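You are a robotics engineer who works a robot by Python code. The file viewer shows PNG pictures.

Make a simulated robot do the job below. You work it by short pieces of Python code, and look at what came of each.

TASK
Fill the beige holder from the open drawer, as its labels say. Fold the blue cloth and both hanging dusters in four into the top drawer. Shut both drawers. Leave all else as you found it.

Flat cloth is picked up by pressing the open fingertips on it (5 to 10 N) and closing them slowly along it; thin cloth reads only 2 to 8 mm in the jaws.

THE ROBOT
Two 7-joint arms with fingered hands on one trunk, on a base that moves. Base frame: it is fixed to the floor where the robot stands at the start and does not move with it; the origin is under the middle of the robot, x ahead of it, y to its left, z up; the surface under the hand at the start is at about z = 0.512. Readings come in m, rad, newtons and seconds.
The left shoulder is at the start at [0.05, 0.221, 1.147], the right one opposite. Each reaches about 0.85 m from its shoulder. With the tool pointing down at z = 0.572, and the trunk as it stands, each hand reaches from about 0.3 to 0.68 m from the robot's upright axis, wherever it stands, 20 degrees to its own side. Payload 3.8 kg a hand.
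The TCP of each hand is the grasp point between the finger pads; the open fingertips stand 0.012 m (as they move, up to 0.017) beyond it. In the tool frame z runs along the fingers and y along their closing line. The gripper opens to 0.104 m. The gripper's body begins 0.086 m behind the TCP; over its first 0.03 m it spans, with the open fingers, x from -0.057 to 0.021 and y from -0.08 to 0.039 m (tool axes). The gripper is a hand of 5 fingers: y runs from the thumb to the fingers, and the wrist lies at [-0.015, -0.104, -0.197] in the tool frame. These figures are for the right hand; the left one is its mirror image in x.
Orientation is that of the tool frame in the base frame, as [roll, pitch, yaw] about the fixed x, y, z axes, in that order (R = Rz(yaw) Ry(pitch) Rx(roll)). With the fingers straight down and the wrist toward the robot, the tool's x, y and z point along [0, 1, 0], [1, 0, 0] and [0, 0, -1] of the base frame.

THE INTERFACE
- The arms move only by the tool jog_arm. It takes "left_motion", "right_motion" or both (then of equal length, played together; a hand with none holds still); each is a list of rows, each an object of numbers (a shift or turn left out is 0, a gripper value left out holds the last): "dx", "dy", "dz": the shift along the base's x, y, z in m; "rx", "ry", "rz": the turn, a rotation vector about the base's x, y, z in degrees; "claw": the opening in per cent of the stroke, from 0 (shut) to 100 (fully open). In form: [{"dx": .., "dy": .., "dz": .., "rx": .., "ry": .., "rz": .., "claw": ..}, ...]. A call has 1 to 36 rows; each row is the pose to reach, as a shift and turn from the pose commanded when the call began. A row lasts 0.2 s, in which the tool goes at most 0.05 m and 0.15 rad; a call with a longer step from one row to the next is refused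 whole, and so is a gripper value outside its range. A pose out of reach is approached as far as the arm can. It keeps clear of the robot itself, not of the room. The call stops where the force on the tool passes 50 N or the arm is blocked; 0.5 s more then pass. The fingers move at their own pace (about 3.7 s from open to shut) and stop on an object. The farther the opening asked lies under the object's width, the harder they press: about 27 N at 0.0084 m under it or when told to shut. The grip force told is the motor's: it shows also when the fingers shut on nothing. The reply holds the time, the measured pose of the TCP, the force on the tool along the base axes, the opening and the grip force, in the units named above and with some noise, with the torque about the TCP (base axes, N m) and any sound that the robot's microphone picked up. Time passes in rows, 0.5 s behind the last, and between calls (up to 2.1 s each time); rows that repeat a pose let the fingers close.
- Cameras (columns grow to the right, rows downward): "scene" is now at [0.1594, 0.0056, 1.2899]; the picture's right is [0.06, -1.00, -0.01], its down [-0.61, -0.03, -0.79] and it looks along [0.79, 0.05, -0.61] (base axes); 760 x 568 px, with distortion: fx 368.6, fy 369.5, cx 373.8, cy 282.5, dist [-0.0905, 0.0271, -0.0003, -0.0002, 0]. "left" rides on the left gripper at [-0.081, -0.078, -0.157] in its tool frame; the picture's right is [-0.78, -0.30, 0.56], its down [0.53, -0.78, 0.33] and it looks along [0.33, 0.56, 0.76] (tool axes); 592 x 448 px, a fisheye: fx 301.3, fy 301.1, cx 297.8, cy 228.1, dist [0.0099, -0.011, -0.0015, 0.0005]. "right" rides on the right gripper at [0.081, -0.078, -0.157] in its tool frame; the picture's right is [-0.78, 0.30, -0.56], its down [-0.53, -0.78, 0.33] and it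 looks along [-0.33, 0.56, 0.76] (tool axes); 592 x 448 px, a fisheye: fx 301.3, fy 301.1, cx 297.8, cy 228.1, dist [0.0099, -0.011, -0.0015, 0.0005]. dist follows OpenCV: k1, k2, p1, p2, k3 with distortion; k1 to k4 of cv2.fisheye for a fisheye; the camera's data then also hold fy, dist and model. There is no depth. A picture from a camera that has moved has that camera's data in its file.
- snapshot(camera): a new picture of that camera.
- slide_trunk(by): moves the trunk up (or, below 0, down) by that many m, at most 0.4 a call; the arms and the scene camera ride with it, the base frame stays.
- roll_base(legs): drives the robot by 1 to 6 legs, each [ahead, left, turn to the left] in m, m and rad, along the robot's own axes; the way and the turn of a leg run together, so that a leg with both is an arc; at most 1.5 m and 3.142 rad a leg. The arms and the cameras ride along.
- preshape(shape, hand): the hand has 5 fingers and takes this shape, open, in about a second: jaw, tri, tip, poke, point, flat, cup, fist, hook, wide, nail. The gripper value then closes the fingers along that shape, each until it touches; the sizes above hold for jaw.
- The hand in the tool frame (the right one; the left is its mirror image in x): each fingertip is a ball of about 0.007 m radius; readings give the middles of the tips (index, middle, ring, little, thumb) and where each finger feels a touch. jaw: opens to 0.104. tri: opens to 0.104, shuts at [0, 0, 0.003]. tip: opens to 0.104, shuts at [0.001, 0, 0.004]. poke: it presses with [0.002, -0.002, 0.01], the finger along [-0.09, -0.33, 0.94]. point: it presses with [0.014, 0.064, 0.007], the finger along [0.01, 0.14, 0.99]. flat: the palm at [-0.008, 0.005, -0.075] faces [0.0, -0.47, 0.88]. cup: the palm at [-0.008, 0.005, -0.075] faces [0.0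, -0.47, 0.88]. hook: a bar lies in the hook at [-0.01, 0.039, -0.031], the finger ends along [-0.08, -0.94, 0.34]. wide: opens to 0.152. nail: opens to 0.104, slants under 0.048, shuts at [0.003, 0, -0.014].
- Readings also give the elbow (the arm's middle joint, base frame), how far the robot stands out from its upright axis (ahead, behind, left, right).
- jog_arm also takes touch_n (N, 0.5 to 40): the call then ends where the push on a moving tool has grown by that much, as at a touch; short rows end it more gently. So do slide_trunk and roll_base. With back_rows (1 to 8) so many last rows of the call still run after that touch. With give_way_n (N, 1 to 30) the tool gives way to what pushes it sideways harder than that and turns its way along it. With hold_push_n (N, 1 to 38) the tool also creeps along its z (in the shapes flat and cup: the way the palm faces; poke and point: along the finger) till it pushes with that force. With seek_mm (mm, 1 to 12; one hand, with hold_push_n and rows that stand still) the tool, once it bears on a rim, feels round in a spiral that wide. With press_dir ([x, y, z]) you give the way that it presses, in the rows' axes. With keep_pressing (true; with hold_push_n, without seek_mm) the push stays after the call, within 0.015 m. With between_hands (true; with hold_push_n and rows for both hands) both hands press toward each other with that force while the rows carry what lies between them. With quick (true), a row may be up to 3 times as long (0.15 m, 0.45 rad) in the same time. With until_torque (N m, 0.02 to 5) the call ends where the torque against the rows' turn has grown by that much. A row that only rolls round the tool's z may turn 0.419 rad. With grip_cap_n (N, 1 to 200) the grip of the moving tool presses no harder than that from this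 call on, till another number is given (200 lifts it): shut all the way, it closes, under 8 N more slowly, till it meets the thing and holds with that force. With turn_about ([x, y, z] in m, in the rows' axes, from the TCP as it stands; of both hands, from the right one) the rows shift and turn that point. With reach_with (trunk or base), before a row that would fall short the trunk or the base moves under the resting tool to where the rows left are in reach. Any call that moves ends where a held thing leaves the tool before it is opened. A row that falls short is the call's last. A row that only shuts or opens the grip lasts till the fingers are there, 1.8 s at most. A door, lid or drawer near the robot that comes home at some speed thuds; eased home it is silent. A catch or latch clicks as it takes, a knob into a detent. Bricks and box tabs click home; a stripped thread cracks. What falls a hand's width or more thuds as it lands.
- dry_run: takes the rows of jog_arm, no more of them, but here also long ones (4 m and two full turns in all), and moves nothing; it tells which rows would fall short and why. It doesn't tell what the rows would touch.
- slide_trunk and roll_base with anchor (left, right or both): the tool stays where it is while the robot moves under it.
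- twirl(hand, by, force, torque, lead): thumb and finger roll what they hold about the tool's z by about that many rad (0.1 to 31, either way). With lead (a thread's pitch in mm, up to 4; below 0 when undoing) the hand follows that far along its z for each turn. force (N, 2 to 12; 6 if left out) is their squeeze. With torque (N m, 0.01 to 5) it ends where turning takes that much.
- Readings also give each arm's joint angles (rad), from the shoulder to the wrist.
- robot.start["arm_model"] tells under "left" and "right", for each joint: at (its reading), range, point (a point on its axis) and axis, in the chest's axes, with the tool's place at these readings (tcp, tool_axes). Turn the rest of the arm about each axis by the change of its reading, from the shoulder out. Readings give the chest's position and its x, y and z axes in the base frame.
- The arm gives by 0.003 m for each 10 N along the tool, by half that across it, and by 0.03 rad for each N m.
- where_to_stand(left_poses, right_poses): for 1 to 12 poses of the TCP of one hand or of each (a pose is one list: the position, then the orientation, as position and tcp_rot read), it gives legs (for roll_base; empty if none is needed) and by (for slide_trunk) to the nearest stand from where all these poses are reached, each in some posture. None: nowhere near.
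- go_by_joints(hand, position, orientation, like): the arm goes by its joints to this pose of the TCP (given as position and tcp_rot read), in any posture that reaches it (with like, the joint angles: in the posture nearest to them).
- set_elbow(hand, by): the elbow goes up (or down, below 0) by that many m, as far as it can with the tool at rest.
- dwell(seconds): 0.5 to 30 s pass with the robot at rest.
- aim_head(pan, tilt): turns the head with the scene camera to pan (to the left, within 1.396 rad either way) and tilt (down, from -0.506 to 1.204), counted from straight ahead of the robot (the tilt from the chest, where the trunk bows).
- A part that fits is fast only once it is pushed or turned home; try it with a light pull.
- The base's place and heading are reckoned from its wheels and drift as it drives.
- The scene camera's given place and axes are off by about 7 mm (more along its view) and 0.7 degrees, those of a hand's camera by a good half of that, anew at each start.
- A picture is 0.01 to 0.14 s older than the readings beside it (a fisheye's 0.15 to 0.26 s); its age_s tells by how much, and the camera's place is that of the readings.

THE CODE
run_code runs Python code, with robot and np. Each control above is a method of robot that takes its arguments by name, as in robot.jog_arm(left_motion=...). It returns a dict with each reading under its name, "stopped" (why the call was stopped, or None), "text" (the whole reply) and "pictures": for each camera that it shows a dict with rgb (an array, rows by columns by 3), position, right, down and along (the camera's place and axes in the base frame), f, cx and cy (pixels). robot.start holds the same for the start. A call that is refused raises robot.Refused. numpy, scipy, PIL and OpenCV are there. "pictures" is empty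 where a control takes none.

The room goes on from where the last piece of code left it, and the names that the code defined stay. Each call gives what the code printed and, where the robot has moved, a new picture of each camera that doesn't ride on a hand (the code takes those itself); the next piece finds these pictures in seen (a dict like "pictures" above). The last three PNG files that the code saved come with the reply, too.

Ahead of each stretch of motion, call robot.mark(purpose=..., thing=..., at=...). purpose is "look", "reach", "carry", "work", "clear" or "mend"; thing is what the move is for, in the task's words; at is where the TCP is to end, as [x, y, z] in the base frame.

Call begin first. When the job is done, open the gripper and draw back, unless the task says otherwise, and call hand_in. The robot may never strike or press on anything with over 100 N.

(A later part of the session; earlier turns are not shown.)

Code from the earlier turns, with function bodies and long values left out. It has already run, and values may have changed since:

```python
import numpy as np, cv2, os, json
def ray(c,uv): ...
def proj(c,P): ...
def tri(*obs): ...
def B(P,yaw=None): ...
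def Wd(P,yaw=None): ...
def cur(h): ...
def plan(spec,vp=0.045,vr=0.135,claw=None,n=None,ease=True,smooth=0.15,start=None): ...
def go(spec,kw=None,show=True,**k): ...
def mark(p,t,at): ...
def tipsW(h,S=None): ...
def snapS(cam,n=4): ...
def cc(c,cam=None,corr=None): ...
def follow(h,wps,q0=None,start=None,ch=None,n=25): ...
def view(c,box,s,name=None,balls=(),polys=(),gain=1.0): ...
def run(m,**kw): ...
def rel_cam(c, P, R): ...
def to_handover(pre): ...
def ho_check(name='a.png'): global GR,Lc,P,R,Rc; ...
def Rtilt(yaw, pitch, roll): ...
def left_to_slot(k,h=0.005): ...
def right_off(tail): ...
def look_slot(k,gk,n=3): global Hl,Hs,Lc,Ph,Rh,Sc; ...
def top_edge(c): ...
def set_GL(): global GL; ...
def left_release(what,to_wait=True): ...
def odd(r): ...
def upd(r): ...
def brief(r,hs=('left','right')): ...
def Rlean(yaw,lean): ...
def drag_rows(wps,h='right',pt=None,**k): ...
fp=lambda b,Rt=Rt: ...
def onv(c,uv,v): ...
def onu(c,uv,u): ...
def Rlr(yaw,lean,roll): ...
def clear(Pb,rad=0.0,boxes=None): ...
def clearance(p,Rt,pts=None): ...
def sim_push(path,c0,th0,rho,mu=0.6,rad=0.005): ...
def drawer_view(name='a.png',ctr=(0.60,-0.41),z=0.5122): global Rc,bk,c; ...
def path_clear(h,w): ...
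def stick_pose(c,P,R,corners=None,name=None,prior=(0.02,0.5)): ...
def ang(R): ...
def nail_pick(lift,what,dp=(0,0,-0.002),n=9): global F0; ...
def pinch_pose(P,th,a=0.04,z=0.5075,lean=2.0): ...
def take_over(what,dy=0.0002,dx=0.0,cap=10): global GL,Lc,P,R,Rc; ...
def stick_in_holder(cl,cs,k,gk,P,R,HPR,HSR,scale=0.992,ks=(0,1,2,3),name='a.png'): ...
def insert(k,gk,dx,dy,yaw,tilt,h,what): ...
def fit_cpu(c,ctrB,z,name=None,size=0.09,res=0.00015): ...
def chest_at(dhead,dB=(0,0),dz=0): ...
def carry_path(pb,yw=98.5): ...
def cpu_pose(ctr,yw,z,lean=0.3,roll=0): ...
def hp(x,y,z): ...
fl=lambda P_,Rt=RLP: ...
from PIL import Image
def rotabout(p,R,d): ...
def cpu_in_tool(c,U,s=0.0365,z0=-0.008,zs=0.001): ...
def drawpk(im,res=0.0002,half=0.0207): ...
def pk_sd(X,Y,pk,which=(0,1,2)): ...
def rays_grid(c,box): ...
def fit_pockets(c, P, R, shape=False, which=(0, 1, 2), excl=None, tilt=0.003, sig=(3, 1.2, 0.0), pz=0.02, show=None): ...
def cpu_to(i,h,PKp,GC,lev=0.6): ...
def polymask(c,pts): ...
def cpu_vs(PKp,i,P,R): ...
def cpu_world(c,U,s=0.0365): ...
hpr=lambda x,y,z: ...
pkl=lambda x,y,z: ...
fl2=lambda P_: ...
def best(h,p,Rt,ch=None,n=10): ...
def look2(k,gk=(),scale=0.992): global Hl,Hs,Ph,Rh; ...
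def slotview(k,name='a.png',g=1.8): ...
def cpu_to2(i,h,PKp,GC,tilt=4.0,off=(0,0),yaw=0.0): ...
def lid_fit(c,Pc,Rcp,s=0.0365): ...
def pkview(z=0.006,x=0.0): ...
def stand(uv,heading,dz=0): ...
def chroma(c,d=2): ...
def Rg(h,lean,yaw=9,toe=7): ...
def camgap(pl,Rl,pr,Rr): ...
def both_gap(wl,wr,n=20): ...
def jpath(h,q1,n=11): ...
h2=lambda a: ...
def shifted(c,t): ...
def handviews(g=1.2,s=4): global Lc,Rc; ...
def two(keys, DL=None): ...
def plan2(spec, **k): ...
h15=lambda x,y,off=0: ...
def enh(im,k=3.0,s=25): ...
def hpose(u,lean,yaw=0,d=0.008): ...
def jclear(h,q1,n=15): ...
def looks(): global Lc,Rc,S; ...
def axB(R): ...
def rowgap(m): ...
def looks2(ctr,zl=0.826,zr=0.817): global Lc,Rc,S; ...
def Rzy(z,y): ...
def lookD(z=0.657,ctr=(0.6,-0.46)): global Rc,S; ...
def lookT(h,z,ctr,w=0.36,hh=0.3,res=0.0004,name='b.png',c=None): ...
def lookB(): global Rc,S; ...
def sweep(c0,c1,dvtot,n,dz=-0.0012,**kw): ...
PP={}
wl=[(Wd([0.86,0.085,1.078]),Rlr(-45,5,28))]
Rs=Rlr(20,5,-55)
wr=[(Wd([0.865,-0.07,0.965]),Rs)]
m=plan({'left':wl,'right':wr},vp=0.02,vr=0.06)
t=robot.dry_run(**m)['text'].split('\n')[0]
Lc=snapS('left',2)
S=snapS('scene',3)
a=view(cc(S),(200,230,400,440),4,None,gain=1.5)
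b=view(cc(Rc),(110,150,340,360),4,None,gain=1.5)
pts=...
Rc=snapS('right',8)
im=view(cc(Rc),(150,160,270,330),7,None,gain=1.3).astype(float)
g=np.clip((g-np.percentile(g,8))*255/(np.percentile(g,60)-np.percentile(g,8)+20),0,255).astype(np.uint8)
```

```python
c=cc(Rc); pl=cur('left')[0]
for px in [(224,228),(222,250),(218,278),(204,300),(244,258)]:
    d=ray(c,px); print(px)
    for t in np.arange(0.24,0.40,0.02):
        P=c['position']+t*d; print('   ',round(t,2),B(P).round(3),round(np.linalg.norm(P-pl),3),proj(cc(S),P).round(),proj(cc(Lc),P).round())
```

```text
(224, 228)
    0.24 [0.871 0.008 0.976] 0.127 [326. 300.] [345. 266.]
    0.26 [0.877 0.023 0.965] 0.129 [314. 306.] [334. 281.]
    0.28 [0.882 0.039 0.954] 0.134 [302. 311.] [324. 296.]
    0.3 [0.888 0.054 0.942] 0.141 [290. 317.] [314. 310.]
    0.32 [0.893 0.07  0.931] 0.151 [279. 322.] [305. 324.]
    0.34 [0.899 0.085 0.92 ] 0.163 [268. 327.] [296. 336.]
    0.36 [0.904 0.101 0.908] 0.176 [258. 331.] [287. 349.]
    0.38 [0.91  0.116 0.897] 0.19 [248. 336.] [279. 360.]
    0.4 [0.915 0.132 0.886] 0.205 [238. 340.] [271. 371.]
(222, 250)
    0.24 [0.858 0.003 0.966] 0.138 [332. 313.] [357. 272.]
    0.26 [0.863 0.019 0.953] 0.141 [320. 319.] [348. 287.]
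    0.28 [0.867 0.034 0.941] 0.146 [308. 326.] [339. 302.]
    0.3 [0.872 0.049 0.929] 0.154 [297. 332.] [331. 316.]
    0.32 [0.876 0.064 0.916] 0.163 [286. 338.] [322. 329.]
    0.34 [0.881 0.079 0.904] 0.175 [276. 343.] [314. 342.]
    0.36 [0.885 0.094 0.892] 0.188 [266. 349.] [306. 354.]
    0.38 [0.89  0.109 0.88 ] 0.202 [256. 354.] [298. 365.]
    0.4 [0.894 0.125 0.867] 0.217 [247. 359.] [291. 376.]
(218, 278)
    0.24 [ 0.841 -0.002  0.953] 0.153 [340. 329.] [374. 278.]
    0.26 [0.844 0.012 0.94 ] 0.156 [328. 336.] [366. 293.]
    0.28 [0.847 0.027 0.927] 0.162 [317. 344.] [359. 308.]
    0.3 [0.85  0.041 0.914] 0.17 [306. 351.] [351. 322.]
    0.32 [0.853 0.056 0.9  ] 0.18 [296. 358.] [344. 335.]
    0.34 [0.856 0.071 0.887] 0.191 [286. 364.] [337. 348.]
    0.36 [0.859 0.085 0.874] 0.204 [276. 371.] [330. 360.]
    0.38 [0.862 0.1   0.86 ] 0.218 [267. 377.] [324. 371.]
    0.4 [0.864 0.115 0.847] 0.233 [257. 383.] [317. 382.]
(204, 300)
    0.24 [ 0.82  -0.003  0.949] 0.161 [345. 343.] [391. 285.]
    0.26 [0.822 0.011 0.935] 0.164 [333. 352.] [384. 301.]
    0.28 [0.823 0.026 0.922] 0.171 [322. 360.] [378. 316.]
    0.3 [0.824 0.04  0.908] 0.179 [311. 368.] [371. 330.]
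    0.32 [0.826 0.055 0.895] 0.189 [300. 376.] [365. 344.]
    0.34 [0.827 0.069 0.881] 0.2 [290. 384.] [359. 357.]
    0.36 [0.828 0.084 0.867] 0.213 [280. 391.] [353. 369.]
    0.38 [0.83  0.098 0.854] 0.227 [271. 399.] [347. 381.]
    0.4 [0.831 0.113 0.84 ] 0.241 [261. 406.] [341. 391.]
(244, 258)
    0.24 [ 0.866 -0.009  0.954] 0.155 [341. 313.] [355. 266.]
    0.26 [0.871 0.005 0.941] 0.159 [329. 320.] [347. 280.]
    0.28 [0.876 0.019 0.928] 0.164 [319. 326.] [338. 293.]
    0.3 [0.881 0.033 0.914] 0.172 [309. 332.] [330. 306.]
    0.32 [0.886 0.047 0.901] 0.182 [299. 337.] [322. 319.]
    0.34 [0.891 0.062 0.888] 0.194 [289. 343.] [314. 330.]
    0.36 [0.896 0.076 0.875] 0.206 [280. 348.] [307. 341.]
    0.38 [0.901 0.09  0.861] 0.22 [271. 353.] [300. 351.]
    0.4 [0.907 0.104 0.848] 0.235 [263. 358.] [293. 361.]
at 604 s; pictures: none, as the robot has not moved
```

```python
wl=[(Wd([0.86,0.09,1.085]),Rlr(5,0,-35))]
wr=[(Wd([0.85,-0.10,0.95]),Rlr(5,5,-65))]
m=plan({'left':wl,'right':wr},vp=0.02,vr=0.08)
t=robot.dry_run(**m)['text'].split('\n')[0]; print(len(m['left_motion']),t,rowgap(m))
if t.startswith('every') and min(rowgap(m))>0.06:
    mark('mend','blue cloth',wl[-1][0]); run(m)
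```

```text
19 every row is in reach [0.235, 0.235, 0.235, 0.235, 0.235, 0.235, 0.235, 0.235, 0.225, 0.212, 0.2, 0.188, 0.176, 0.164, 0.15, 0.137, 0.125, 0.117, 0.113]
t 610.5 stopped: None
  left B [0.8604 0.0903 1.0852] F [0.3, -0.1, 0.8]  w 0.0 gf 14.2 elb [0.7  0.3  1.28] q [ 2.16  0.07 -1.74  1.58  1.31 -1.93  1.23] touch None
  right B [ 0.8502 -0.1002  0.9504] F [-1.5, -0.3, 0.3]  w 0.0384 gf 0.1 elb [ 0.47 -0.42  1.12] q [ 0.53  1.47 -0.79  1.98  2.88 -0.42 -0.46] touch None
at 611 s; pictures: scene
```

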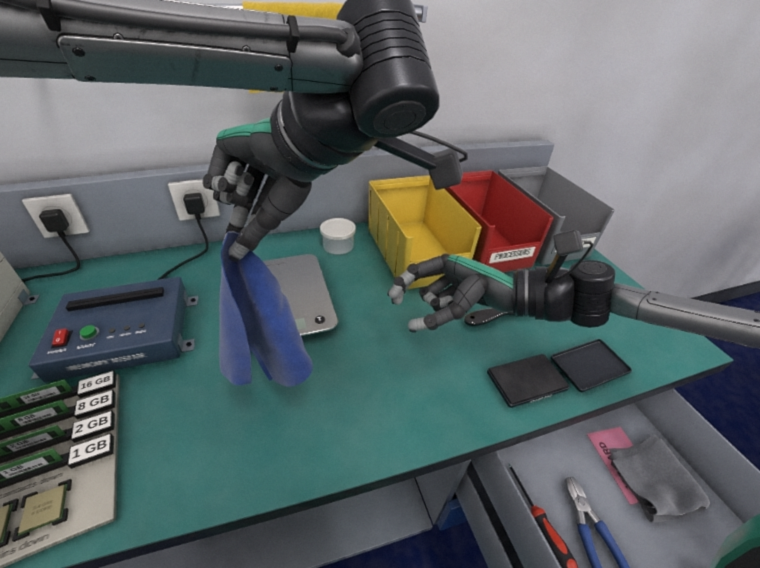

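```python
Lc=snapS('left',2); S=snapS('scene',3); Rc=snapS('right',2)
a=view(cc(S),(170,220,400,450),4,None,gain=1.5); b=view(cc(Rc),(70,110,300,340),4,None,gain=1.5)
Image.fromarray(np.hstack([a,b])).save('d.png'); view(cc(Lc),(160,200,420,440),3,'e.png',gain=1.4);
```

```text
at 613 s; pictures: d.png, e.png
```

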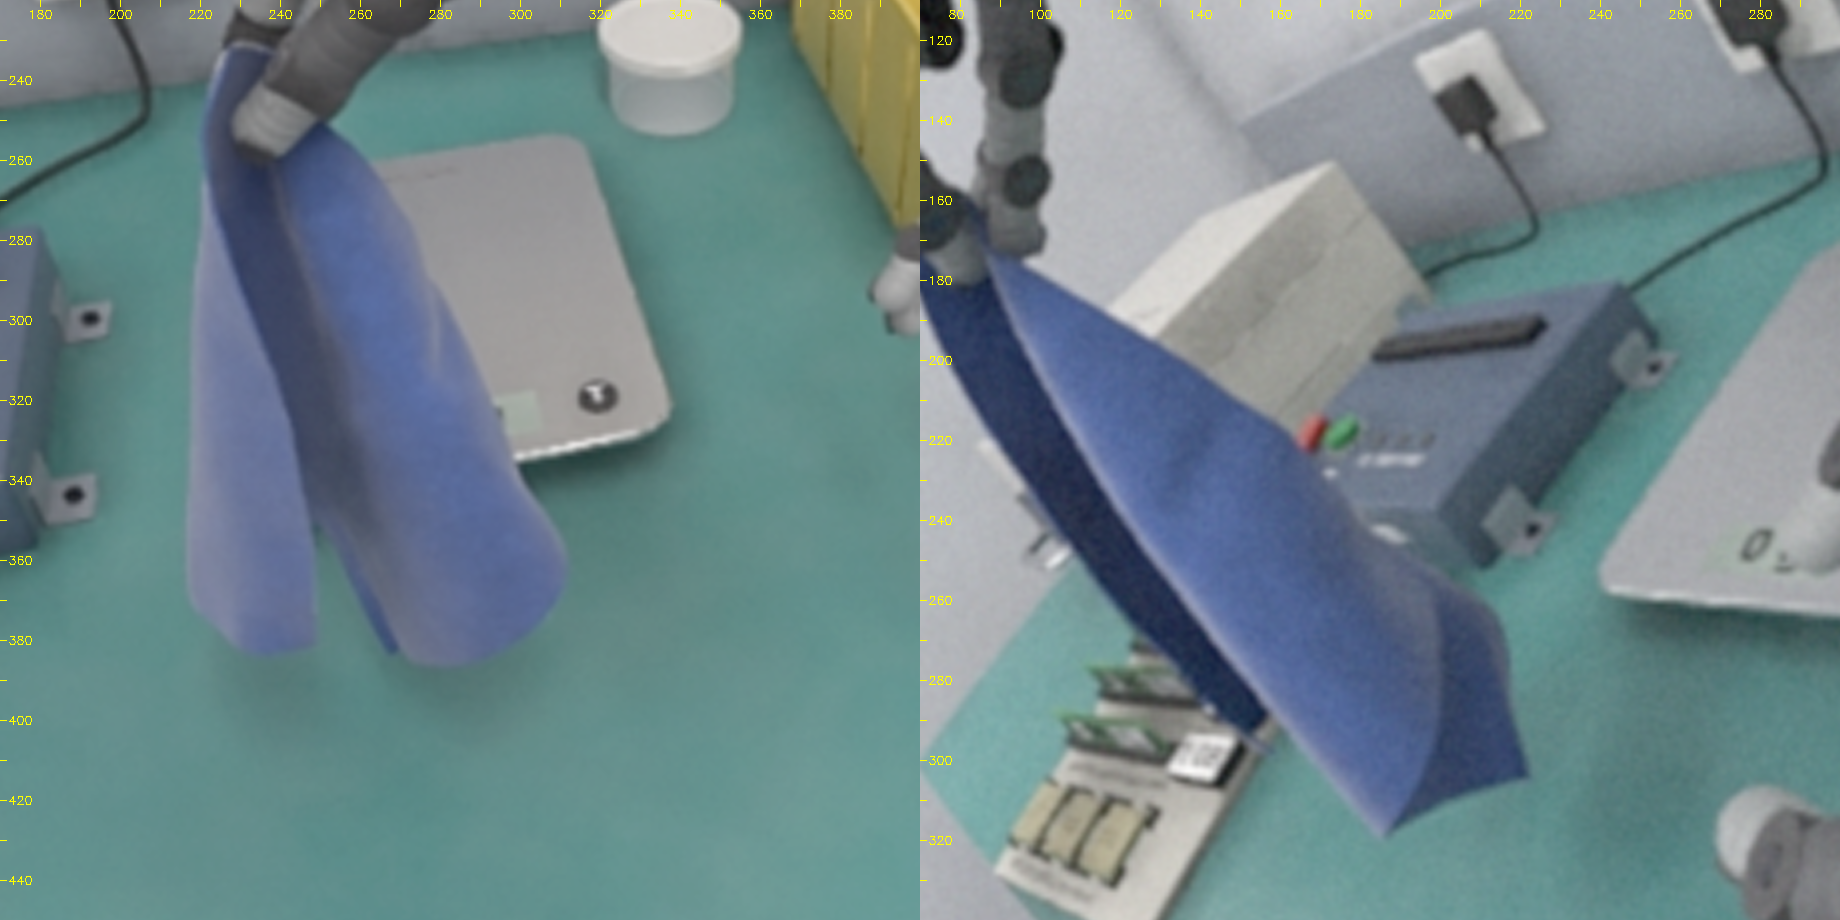

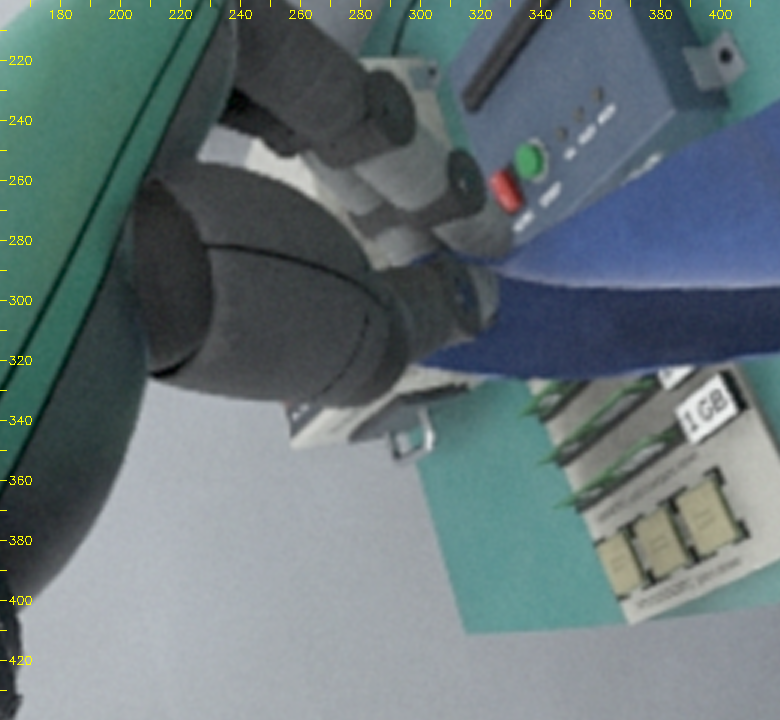

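```python
Lc=snapS('left',4); S=snapS('scene',4); Rc=snapS('right',4)
view(cc(Lc),(310,160,570,400),4,'e.png',gain=1.4)
view(cc(Rc),(120,190,260,340),7,'d.png',gain=1.5)
view(cc(S),(200,280,330,410),7,'f.png',gain=1.5);
```

```text
at 613 s; pictures: e.png, d.png, f.png
```

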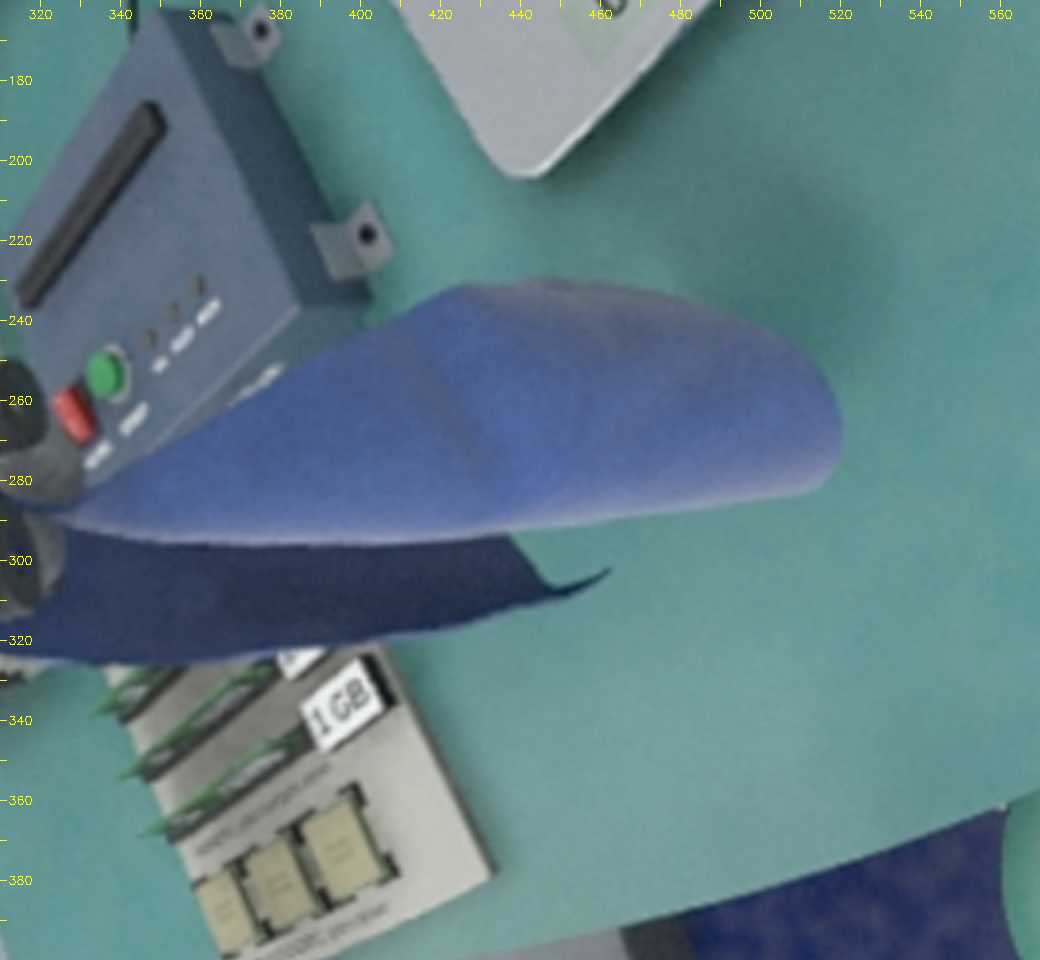

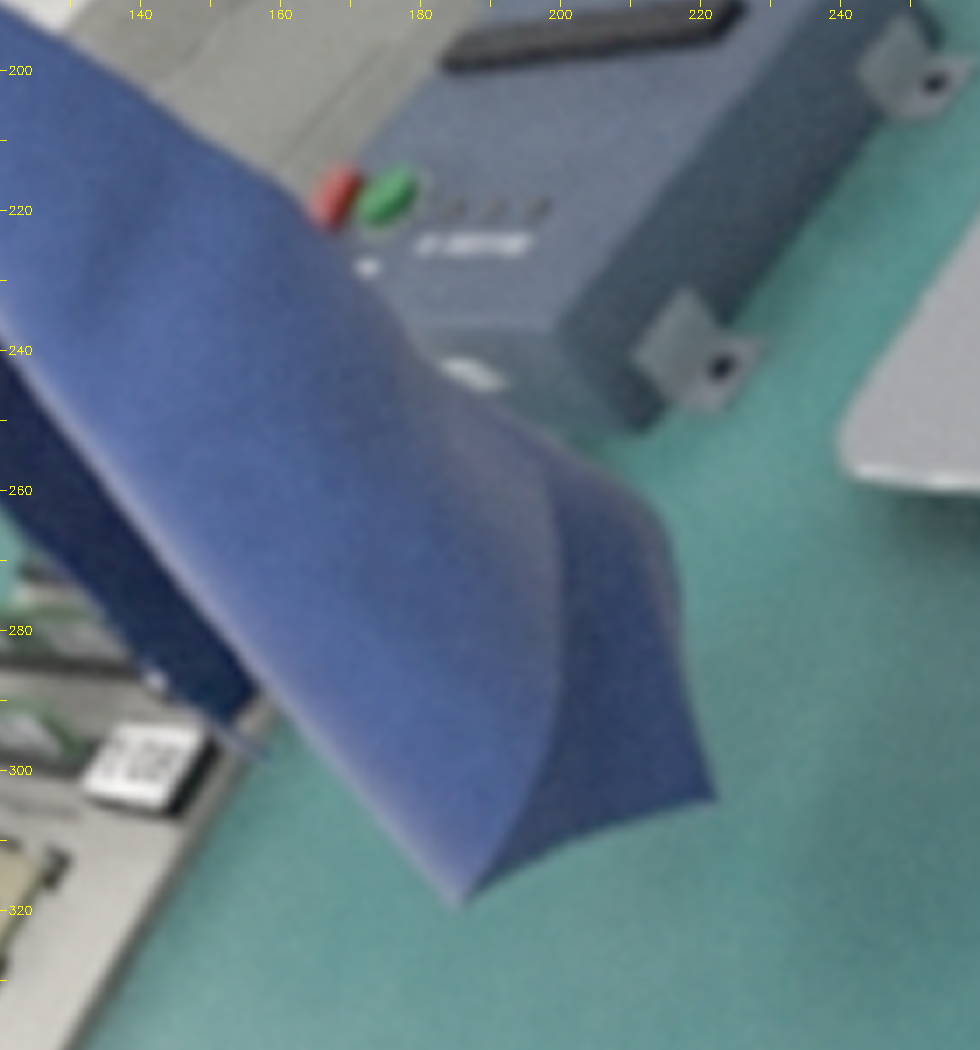

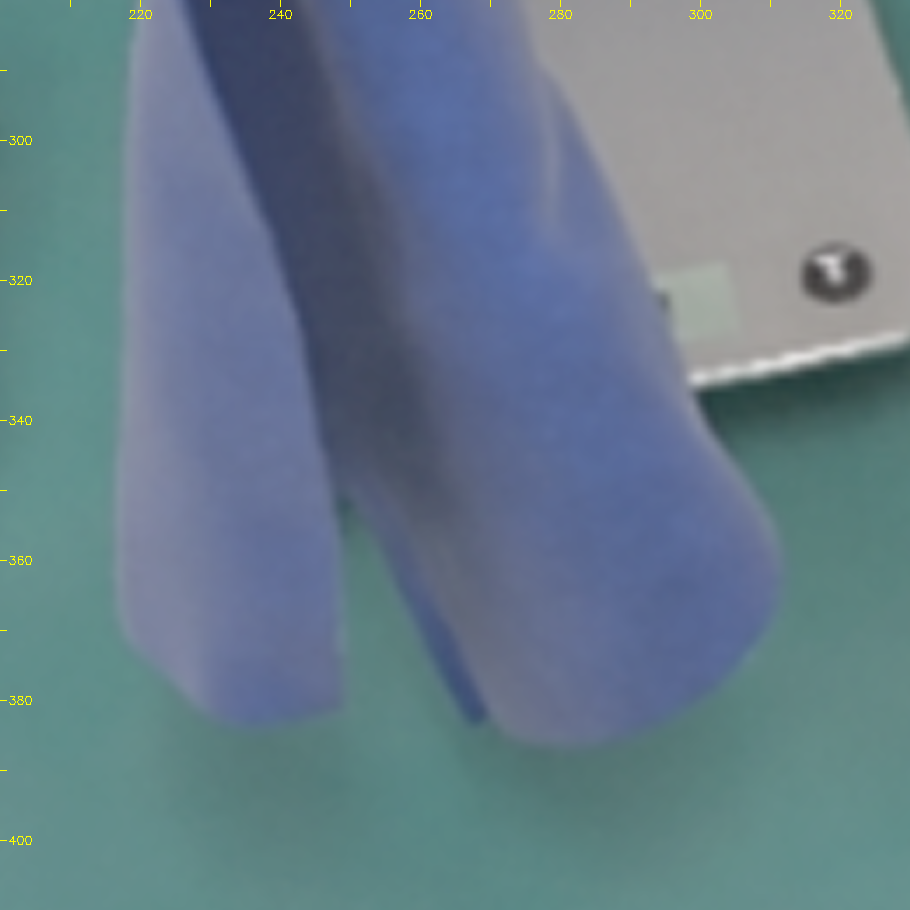

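```python
pl=cur('left')[0]
def onray(c,px,P0,dist):
    c=cc(c); d=ray(c,px); o=c['position']-P0; b=o@d; D=b*b-(o@o-dist**2)
    return [c['position']+(-b+s*np.sqrt(max(D,0)))*d for s in (-1,1)]
for P in onray(Rc,(197,255),pl,0.168): print('NL?',B(P).round(3),proj(cc(Lc),P).round(),proj(cc(S),P).round())
pts={'FR':[(S,(249,381)),(Lc,(462,302)),(Rc,(158,298))],'NL':[(Rc,(197,255)),(Lc,(448,230))],'FL':[(Rc,(222,304)),(S,(268,383))],'lobe':[(Rc,(185,319)),(S,(290,385)),(Lc,(515,282))],'lobeR':[(S,(311,362)),(Rc,(198,292))],'lobeR2':[(S,(311,362)),(Lc,(505,252))],'kink':[(Rc,(160,217)),(Lc,(423,232))]}
for k,o in pts.items():
    P,e=tri(*[(cc(c),p) for c,p in o]); PP[k]=P; print(k,B(P).round(3),e,round(np.linalg.norm(P-pl),3),proj(cc(S),P).round(),proj(cc(Rc),P).round(),proj(cc(Lc),P).round())
```

```text
NL? [ 0.836 -0.044  0.988] [567. 191.] [374. 305.]
NL? [0.885 0.08  0.919] [457. 234.] [274. 334.]
FR [0.824 0.117 0.909] [0.0002, 0.0018, 0.0018] 0.182 [249. 381.] [159. 297.] [463. 303.]
NL [0.893 0.091 0.913] [0.0035, 0.0035] 0.175 [265. 334.] [199. 253.] [449. 233.]
FL [0.87  0.101 0.833] [0.0006, 0.0006] 0.253 [268. 383.] [222. 304.] [489. 251.]
lobe [0.817 0.066 0.891] [0.002, 0.0034, 0.0048] 0.2 [293. 385.] [187. 319.] [511. 285.]
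lobeR [0.838 0.039 0.912] [0.0053, 0.0053] 0.182 [310. 358.] [198. 297.] [514. 254.]
lobeR2 [0.84  0.043 0.908] [0.0064, 0.0064] 0.185 [307. 359.] [200. 297.] [512. 253.]
kink [0.879 0.065 0.989] [0.0019, 0.0019] 0.101 [278. 297.] [161. 215.] [424. 234.]
at 613 s; pictures: none, as the robot has not moved
```

```python
wl=[(Wd([0.86,0.09,1.085]),Rlr(-55,0,-33)),(Wd([0.86,0.085,1.085]),Rlr(-110,0,-32))]
wr=[(Wd([0.865,-0.06,0.96]),Rlr(15,5,-62))]
m=plan({'left':wl,'right':wr},vp=0.02,vr=0.085)
t=robot.dry_run(**m)['text'].split('\n')[0]; print(len(m['left_motion']),t,min(rowgap(m))); g=follow('left',wl); print(g[0].round(2),g[1],g[4][3])
if t.startswith('every') and min(rowgap(m))>0.06:
    mark('reach','blue cloth',Wd([0.85,0.08,0.93])); run(m)
```

```text
25 every row is in reach 0.114
[ 1.89  0.8  -1.48  1.93  1.92 -0.92 -1.  ] 4.98828722598631e-05 [0.652  0.4978 1.2014]
t 618.0 stopped: None
  left B [0.8603 0.0846 1.085 ] F [0.2, -0.6, 0.7]  w 0.0 gf 14.3 elb [0.65 0.5  1.2 ] q [ 1.9   0.79 -1.49  1.93  1.92 -0.92 -1.  ] touch None
  right B [ 0.8643 -0.0602  0.9597] F [-1.3, -0.3, 0.0]  w 0.0384 gf 0.0 elb [ 0.51 -0.4   1.07] q [ 0.64  1.25 -0.73  1.9   2.37 -0.6  -0.06] touch None
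at 618 s; pictures: scene
```

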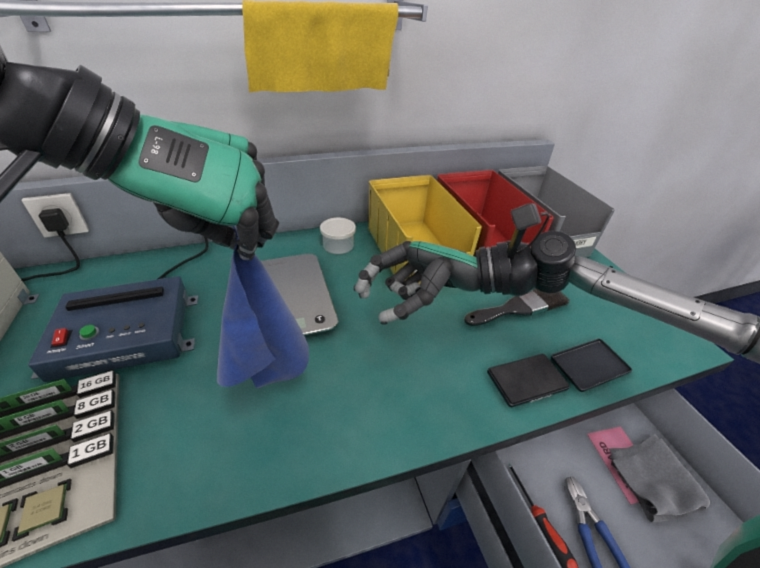

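```python
Lc=snapS('left',2); S=snapS('scene',3); Rc=snapS('right',2)
view(cc(S),(170,220,400,450),4,'f.png',gain=1.5); view(cc(Rc),(100,120,330,350),4,'d.png',gain=1.5)
view(cc(Lc),(310,160,570,400),4,'e.png',gain=1.4);
```

```text
at 622 s; pictures: f.png, d.png, e.png
```

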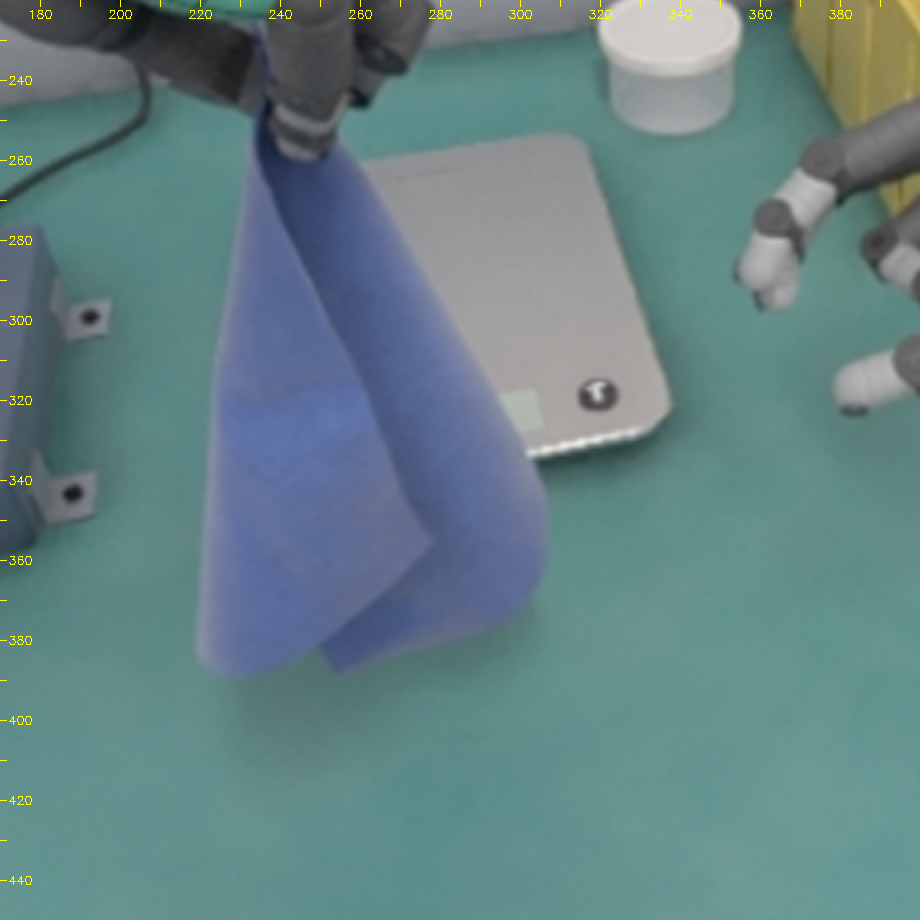

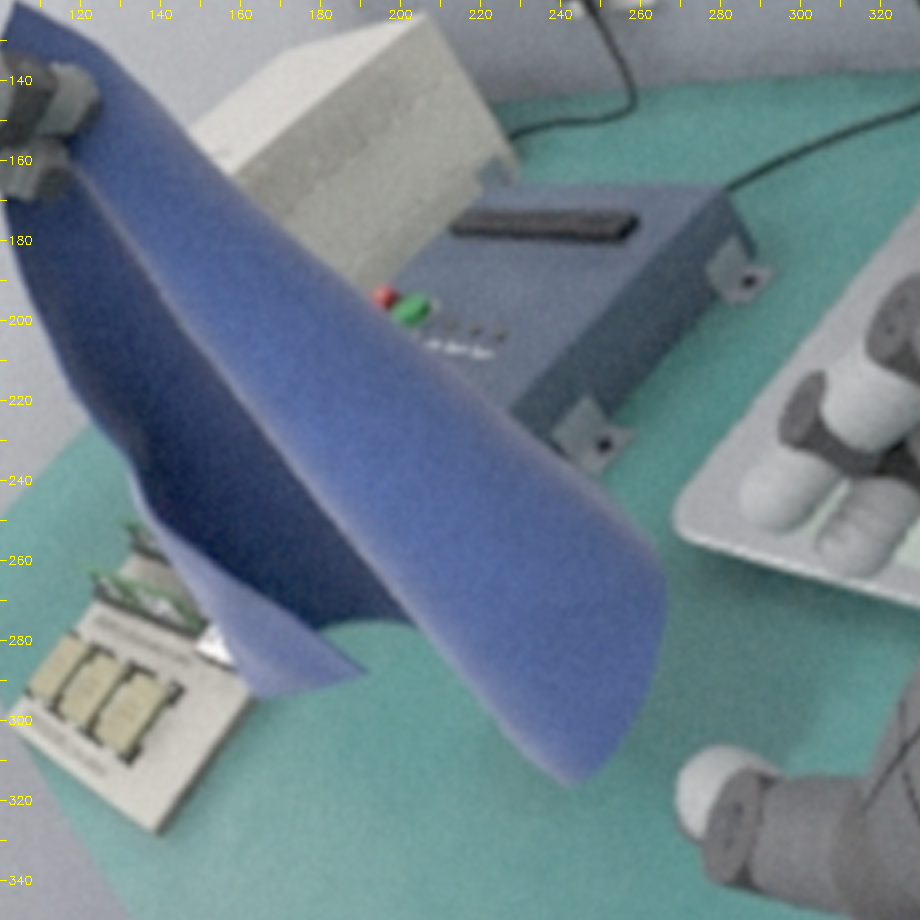

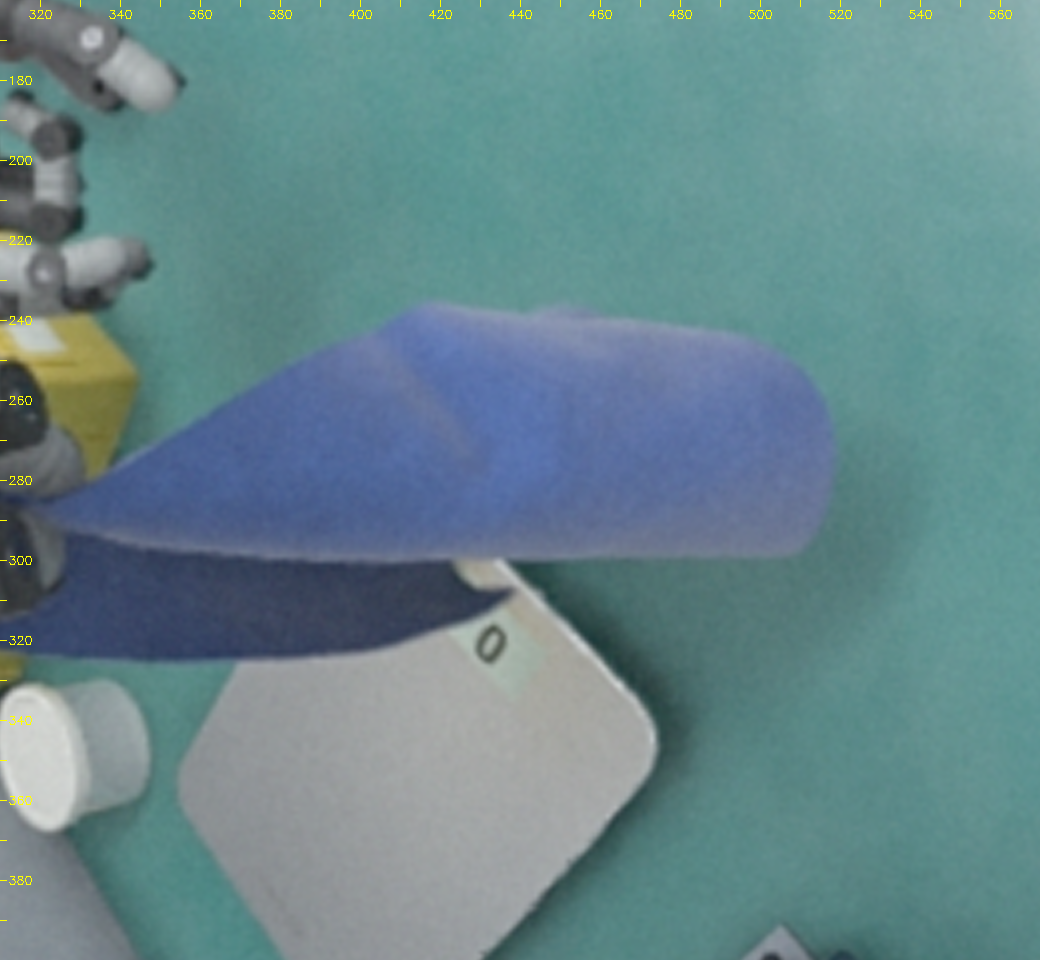

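```python
pl=cur('left')[0]
pts={'NL':[(S,(278,356)),(Rc,(192,289))],'edge':[(S,(270,340)),(Rc,(165,270))],'edge2':[(S,(262,318)),(Rc,(138,248))],'bot':[(S,(248,382)),(Rc,(164,294))],'lobe':[(S,(305,362)),(Rc,(243,316))],'Rthumb':[(S,(386,317)),(Rc,(281,319))]}
for k,o in pts.items():
    P,e=tri(*[(cc(c),p) for c,p in o]); PP[k]=P; print(k,B(P).round(3),e,round(np.linalg.norm(P-pl),3),proj(cc(Lc),P).round())
print(B(np.array(tipsW('right')))[[0,1,4]])
```

```text
NL [0.834 0.077 0.928] [0.0026, 0.0026] 0.16 [456. 238.]
edge [0.83  0.081 0.963] [0.0033, 0.0033] 0.126 [441. 238.]
edge2 [0.828 0.084 0.999] [0.0056, 0.0056] 0.092 [418. 239.]
bot [0.811 0.116 0.924] [0.0001, 0.0001] 0.171 [500. 239.]
lobe [0.848 0.043 0.884] [0.0055, 0.0055] 0.205 [450. 231.]
Rthumb [ 0.84  -0.063  0.957] [0.0017, 0.0017] 0.197 [353. 180.]
[[ 0.888  -0.0472  0.9675]
 [ 0.8902 -0.0541  0.9516]
 [ 0.8377 -0.0639  0.9562]]
at 622 s; pictures: none, as the robot has not moved
```

```python
Rs=Rlr(6,3,-72); G=np.array([0.8235,0.099,0.951])
wr=[(Wd([0.832,0.02,0.965]),Rs),(Wd([0.829,0.06,0.958]),Rs),(Wd(G),Rs)]
t=robot.dry_run(**plan({'right':wr},vp=0.025))['text'].split('\n')[0]; print(t,camgap(*cur('left'),Wd(G),Rs))
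if t.startswith('every'):
    go({'right':wr},vp=0.025,claw={'right':32})
    S=snapS('scene',3); Rc=snapS('right',2); Lc=snapS('left',2)
    view(cc(S),(170,220,400,450),4,'f.png',gain=1.5); view(cc(Rc),(190,170,420,400),4,'d.png',gain=1.5); view(cc(Lc),(310,160,570,400),4,'e.png',gain=1.4)
```

```text
every row is in reach 0.11
t 624.3 stopped: None
  right B [0.8245 0.0995 0.9511] F [-0.9, -0.4, 0.5]  w 0.0328 gf 0.0 elb [ 0.6  -0.37  1.12] q [ 1.5   1.06 -1.89  2.15  2.15  0.22  0.42] touch None
at 626 s; pictures: scene, f.png, d.png, e.png
```

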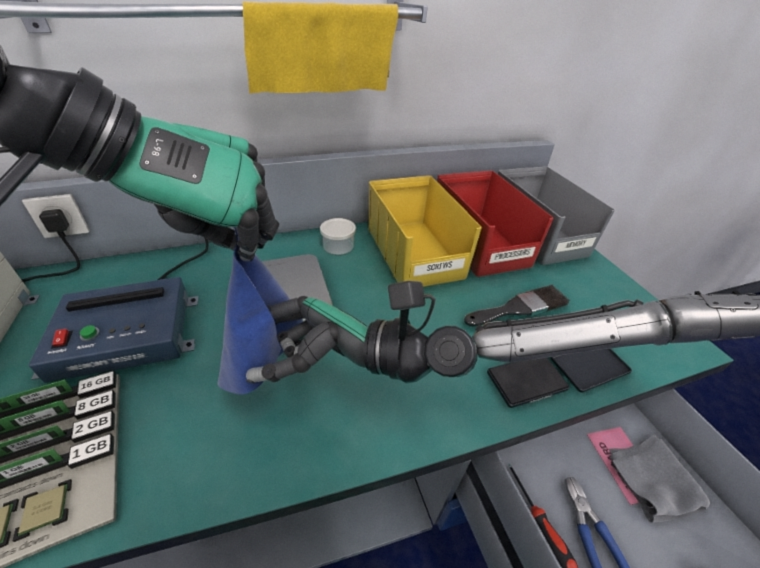

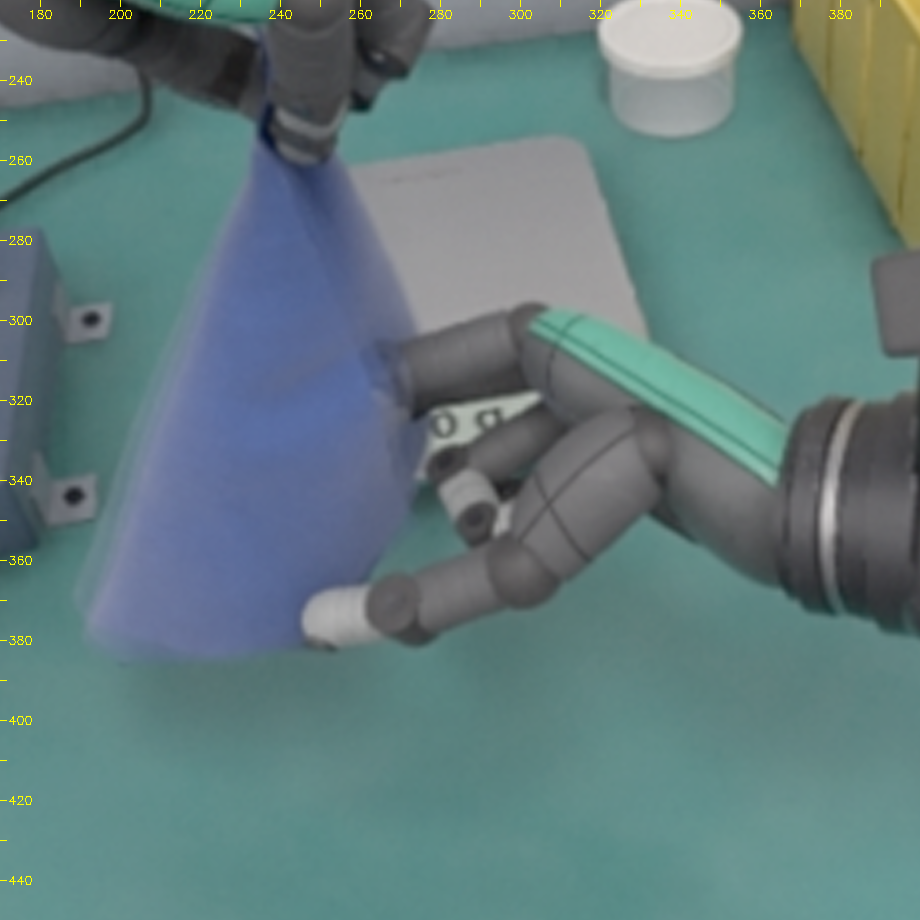

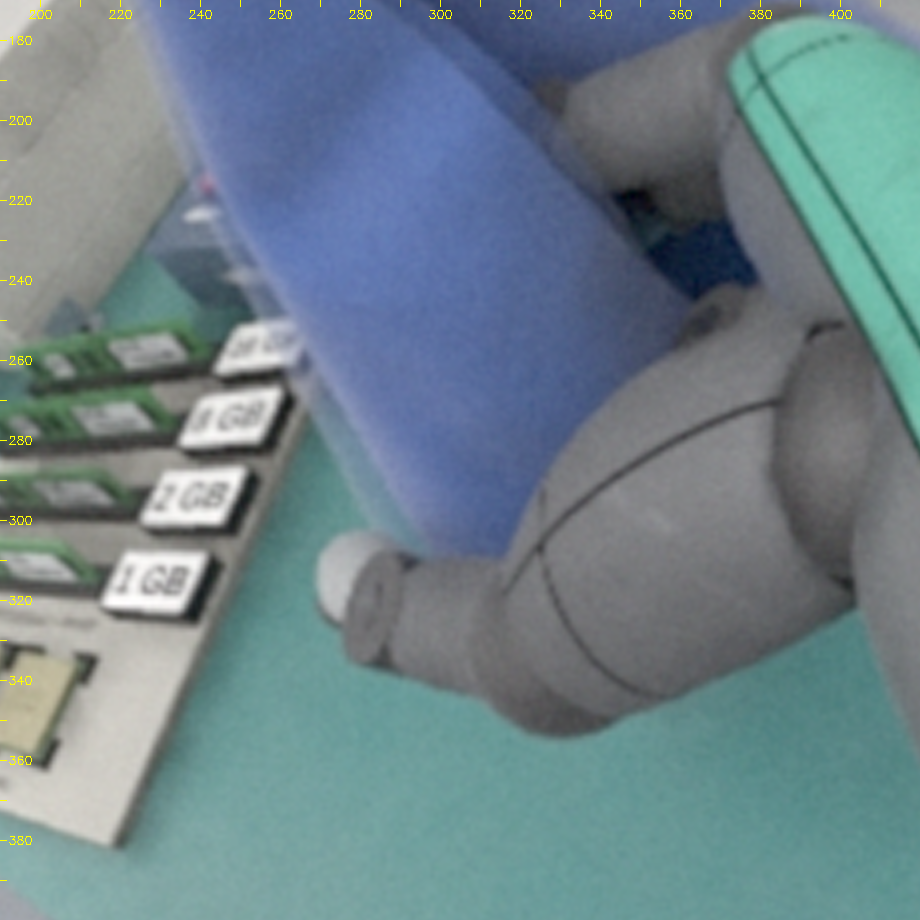

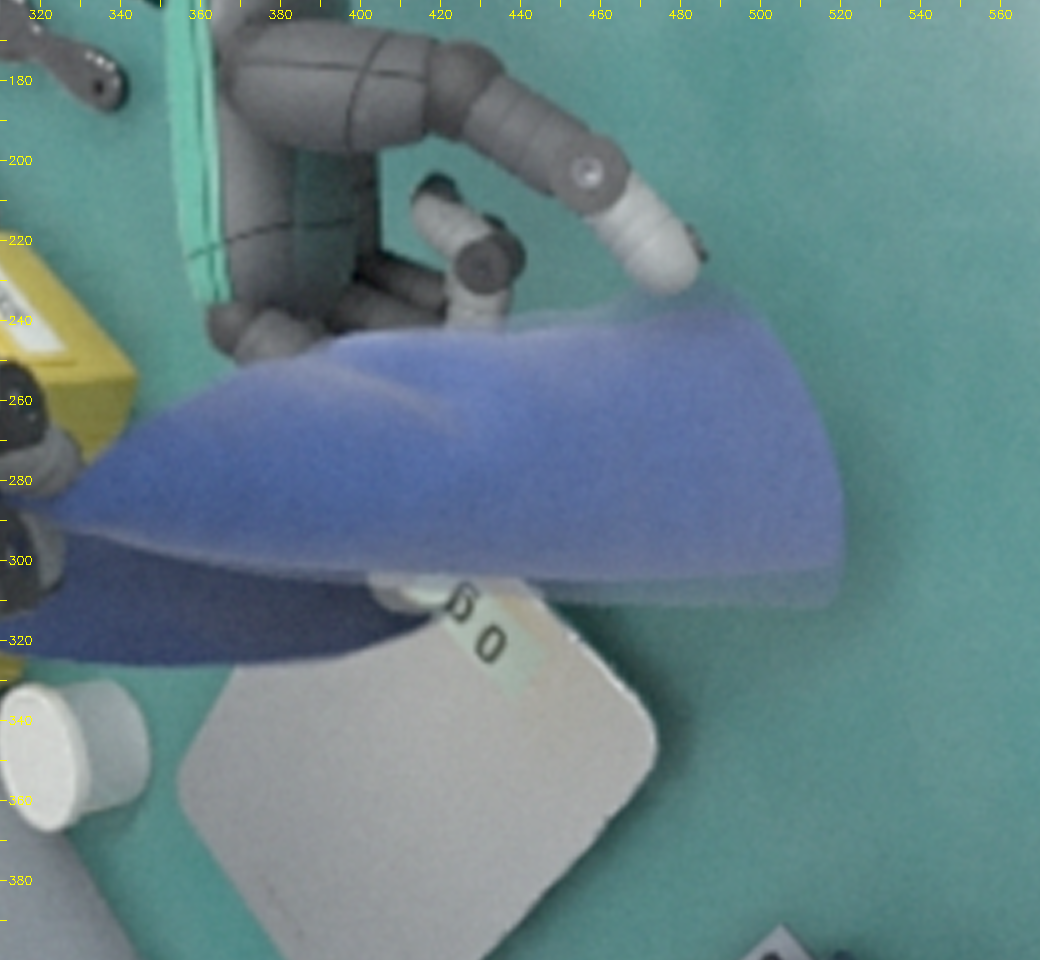

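```python
S=snapS('scene',3); Rc=snapS('right',2); Lc=snapS('left',2)
T=list(np.array(tipsW('right'))[[0,1,4]])
view(cc(S),(170,250,330,410),6,'f.png',gain=1.5,balls=T); view(cc(Rc),(220,170,400,350),5,'d.png',gain=1.5,balls=T); view(cc(Lc),(370,180,540,330),5,'e.png',gain=1.4,balls=T);
```

```text
at 629 s; pictures: f.png, d.png, e.png
```

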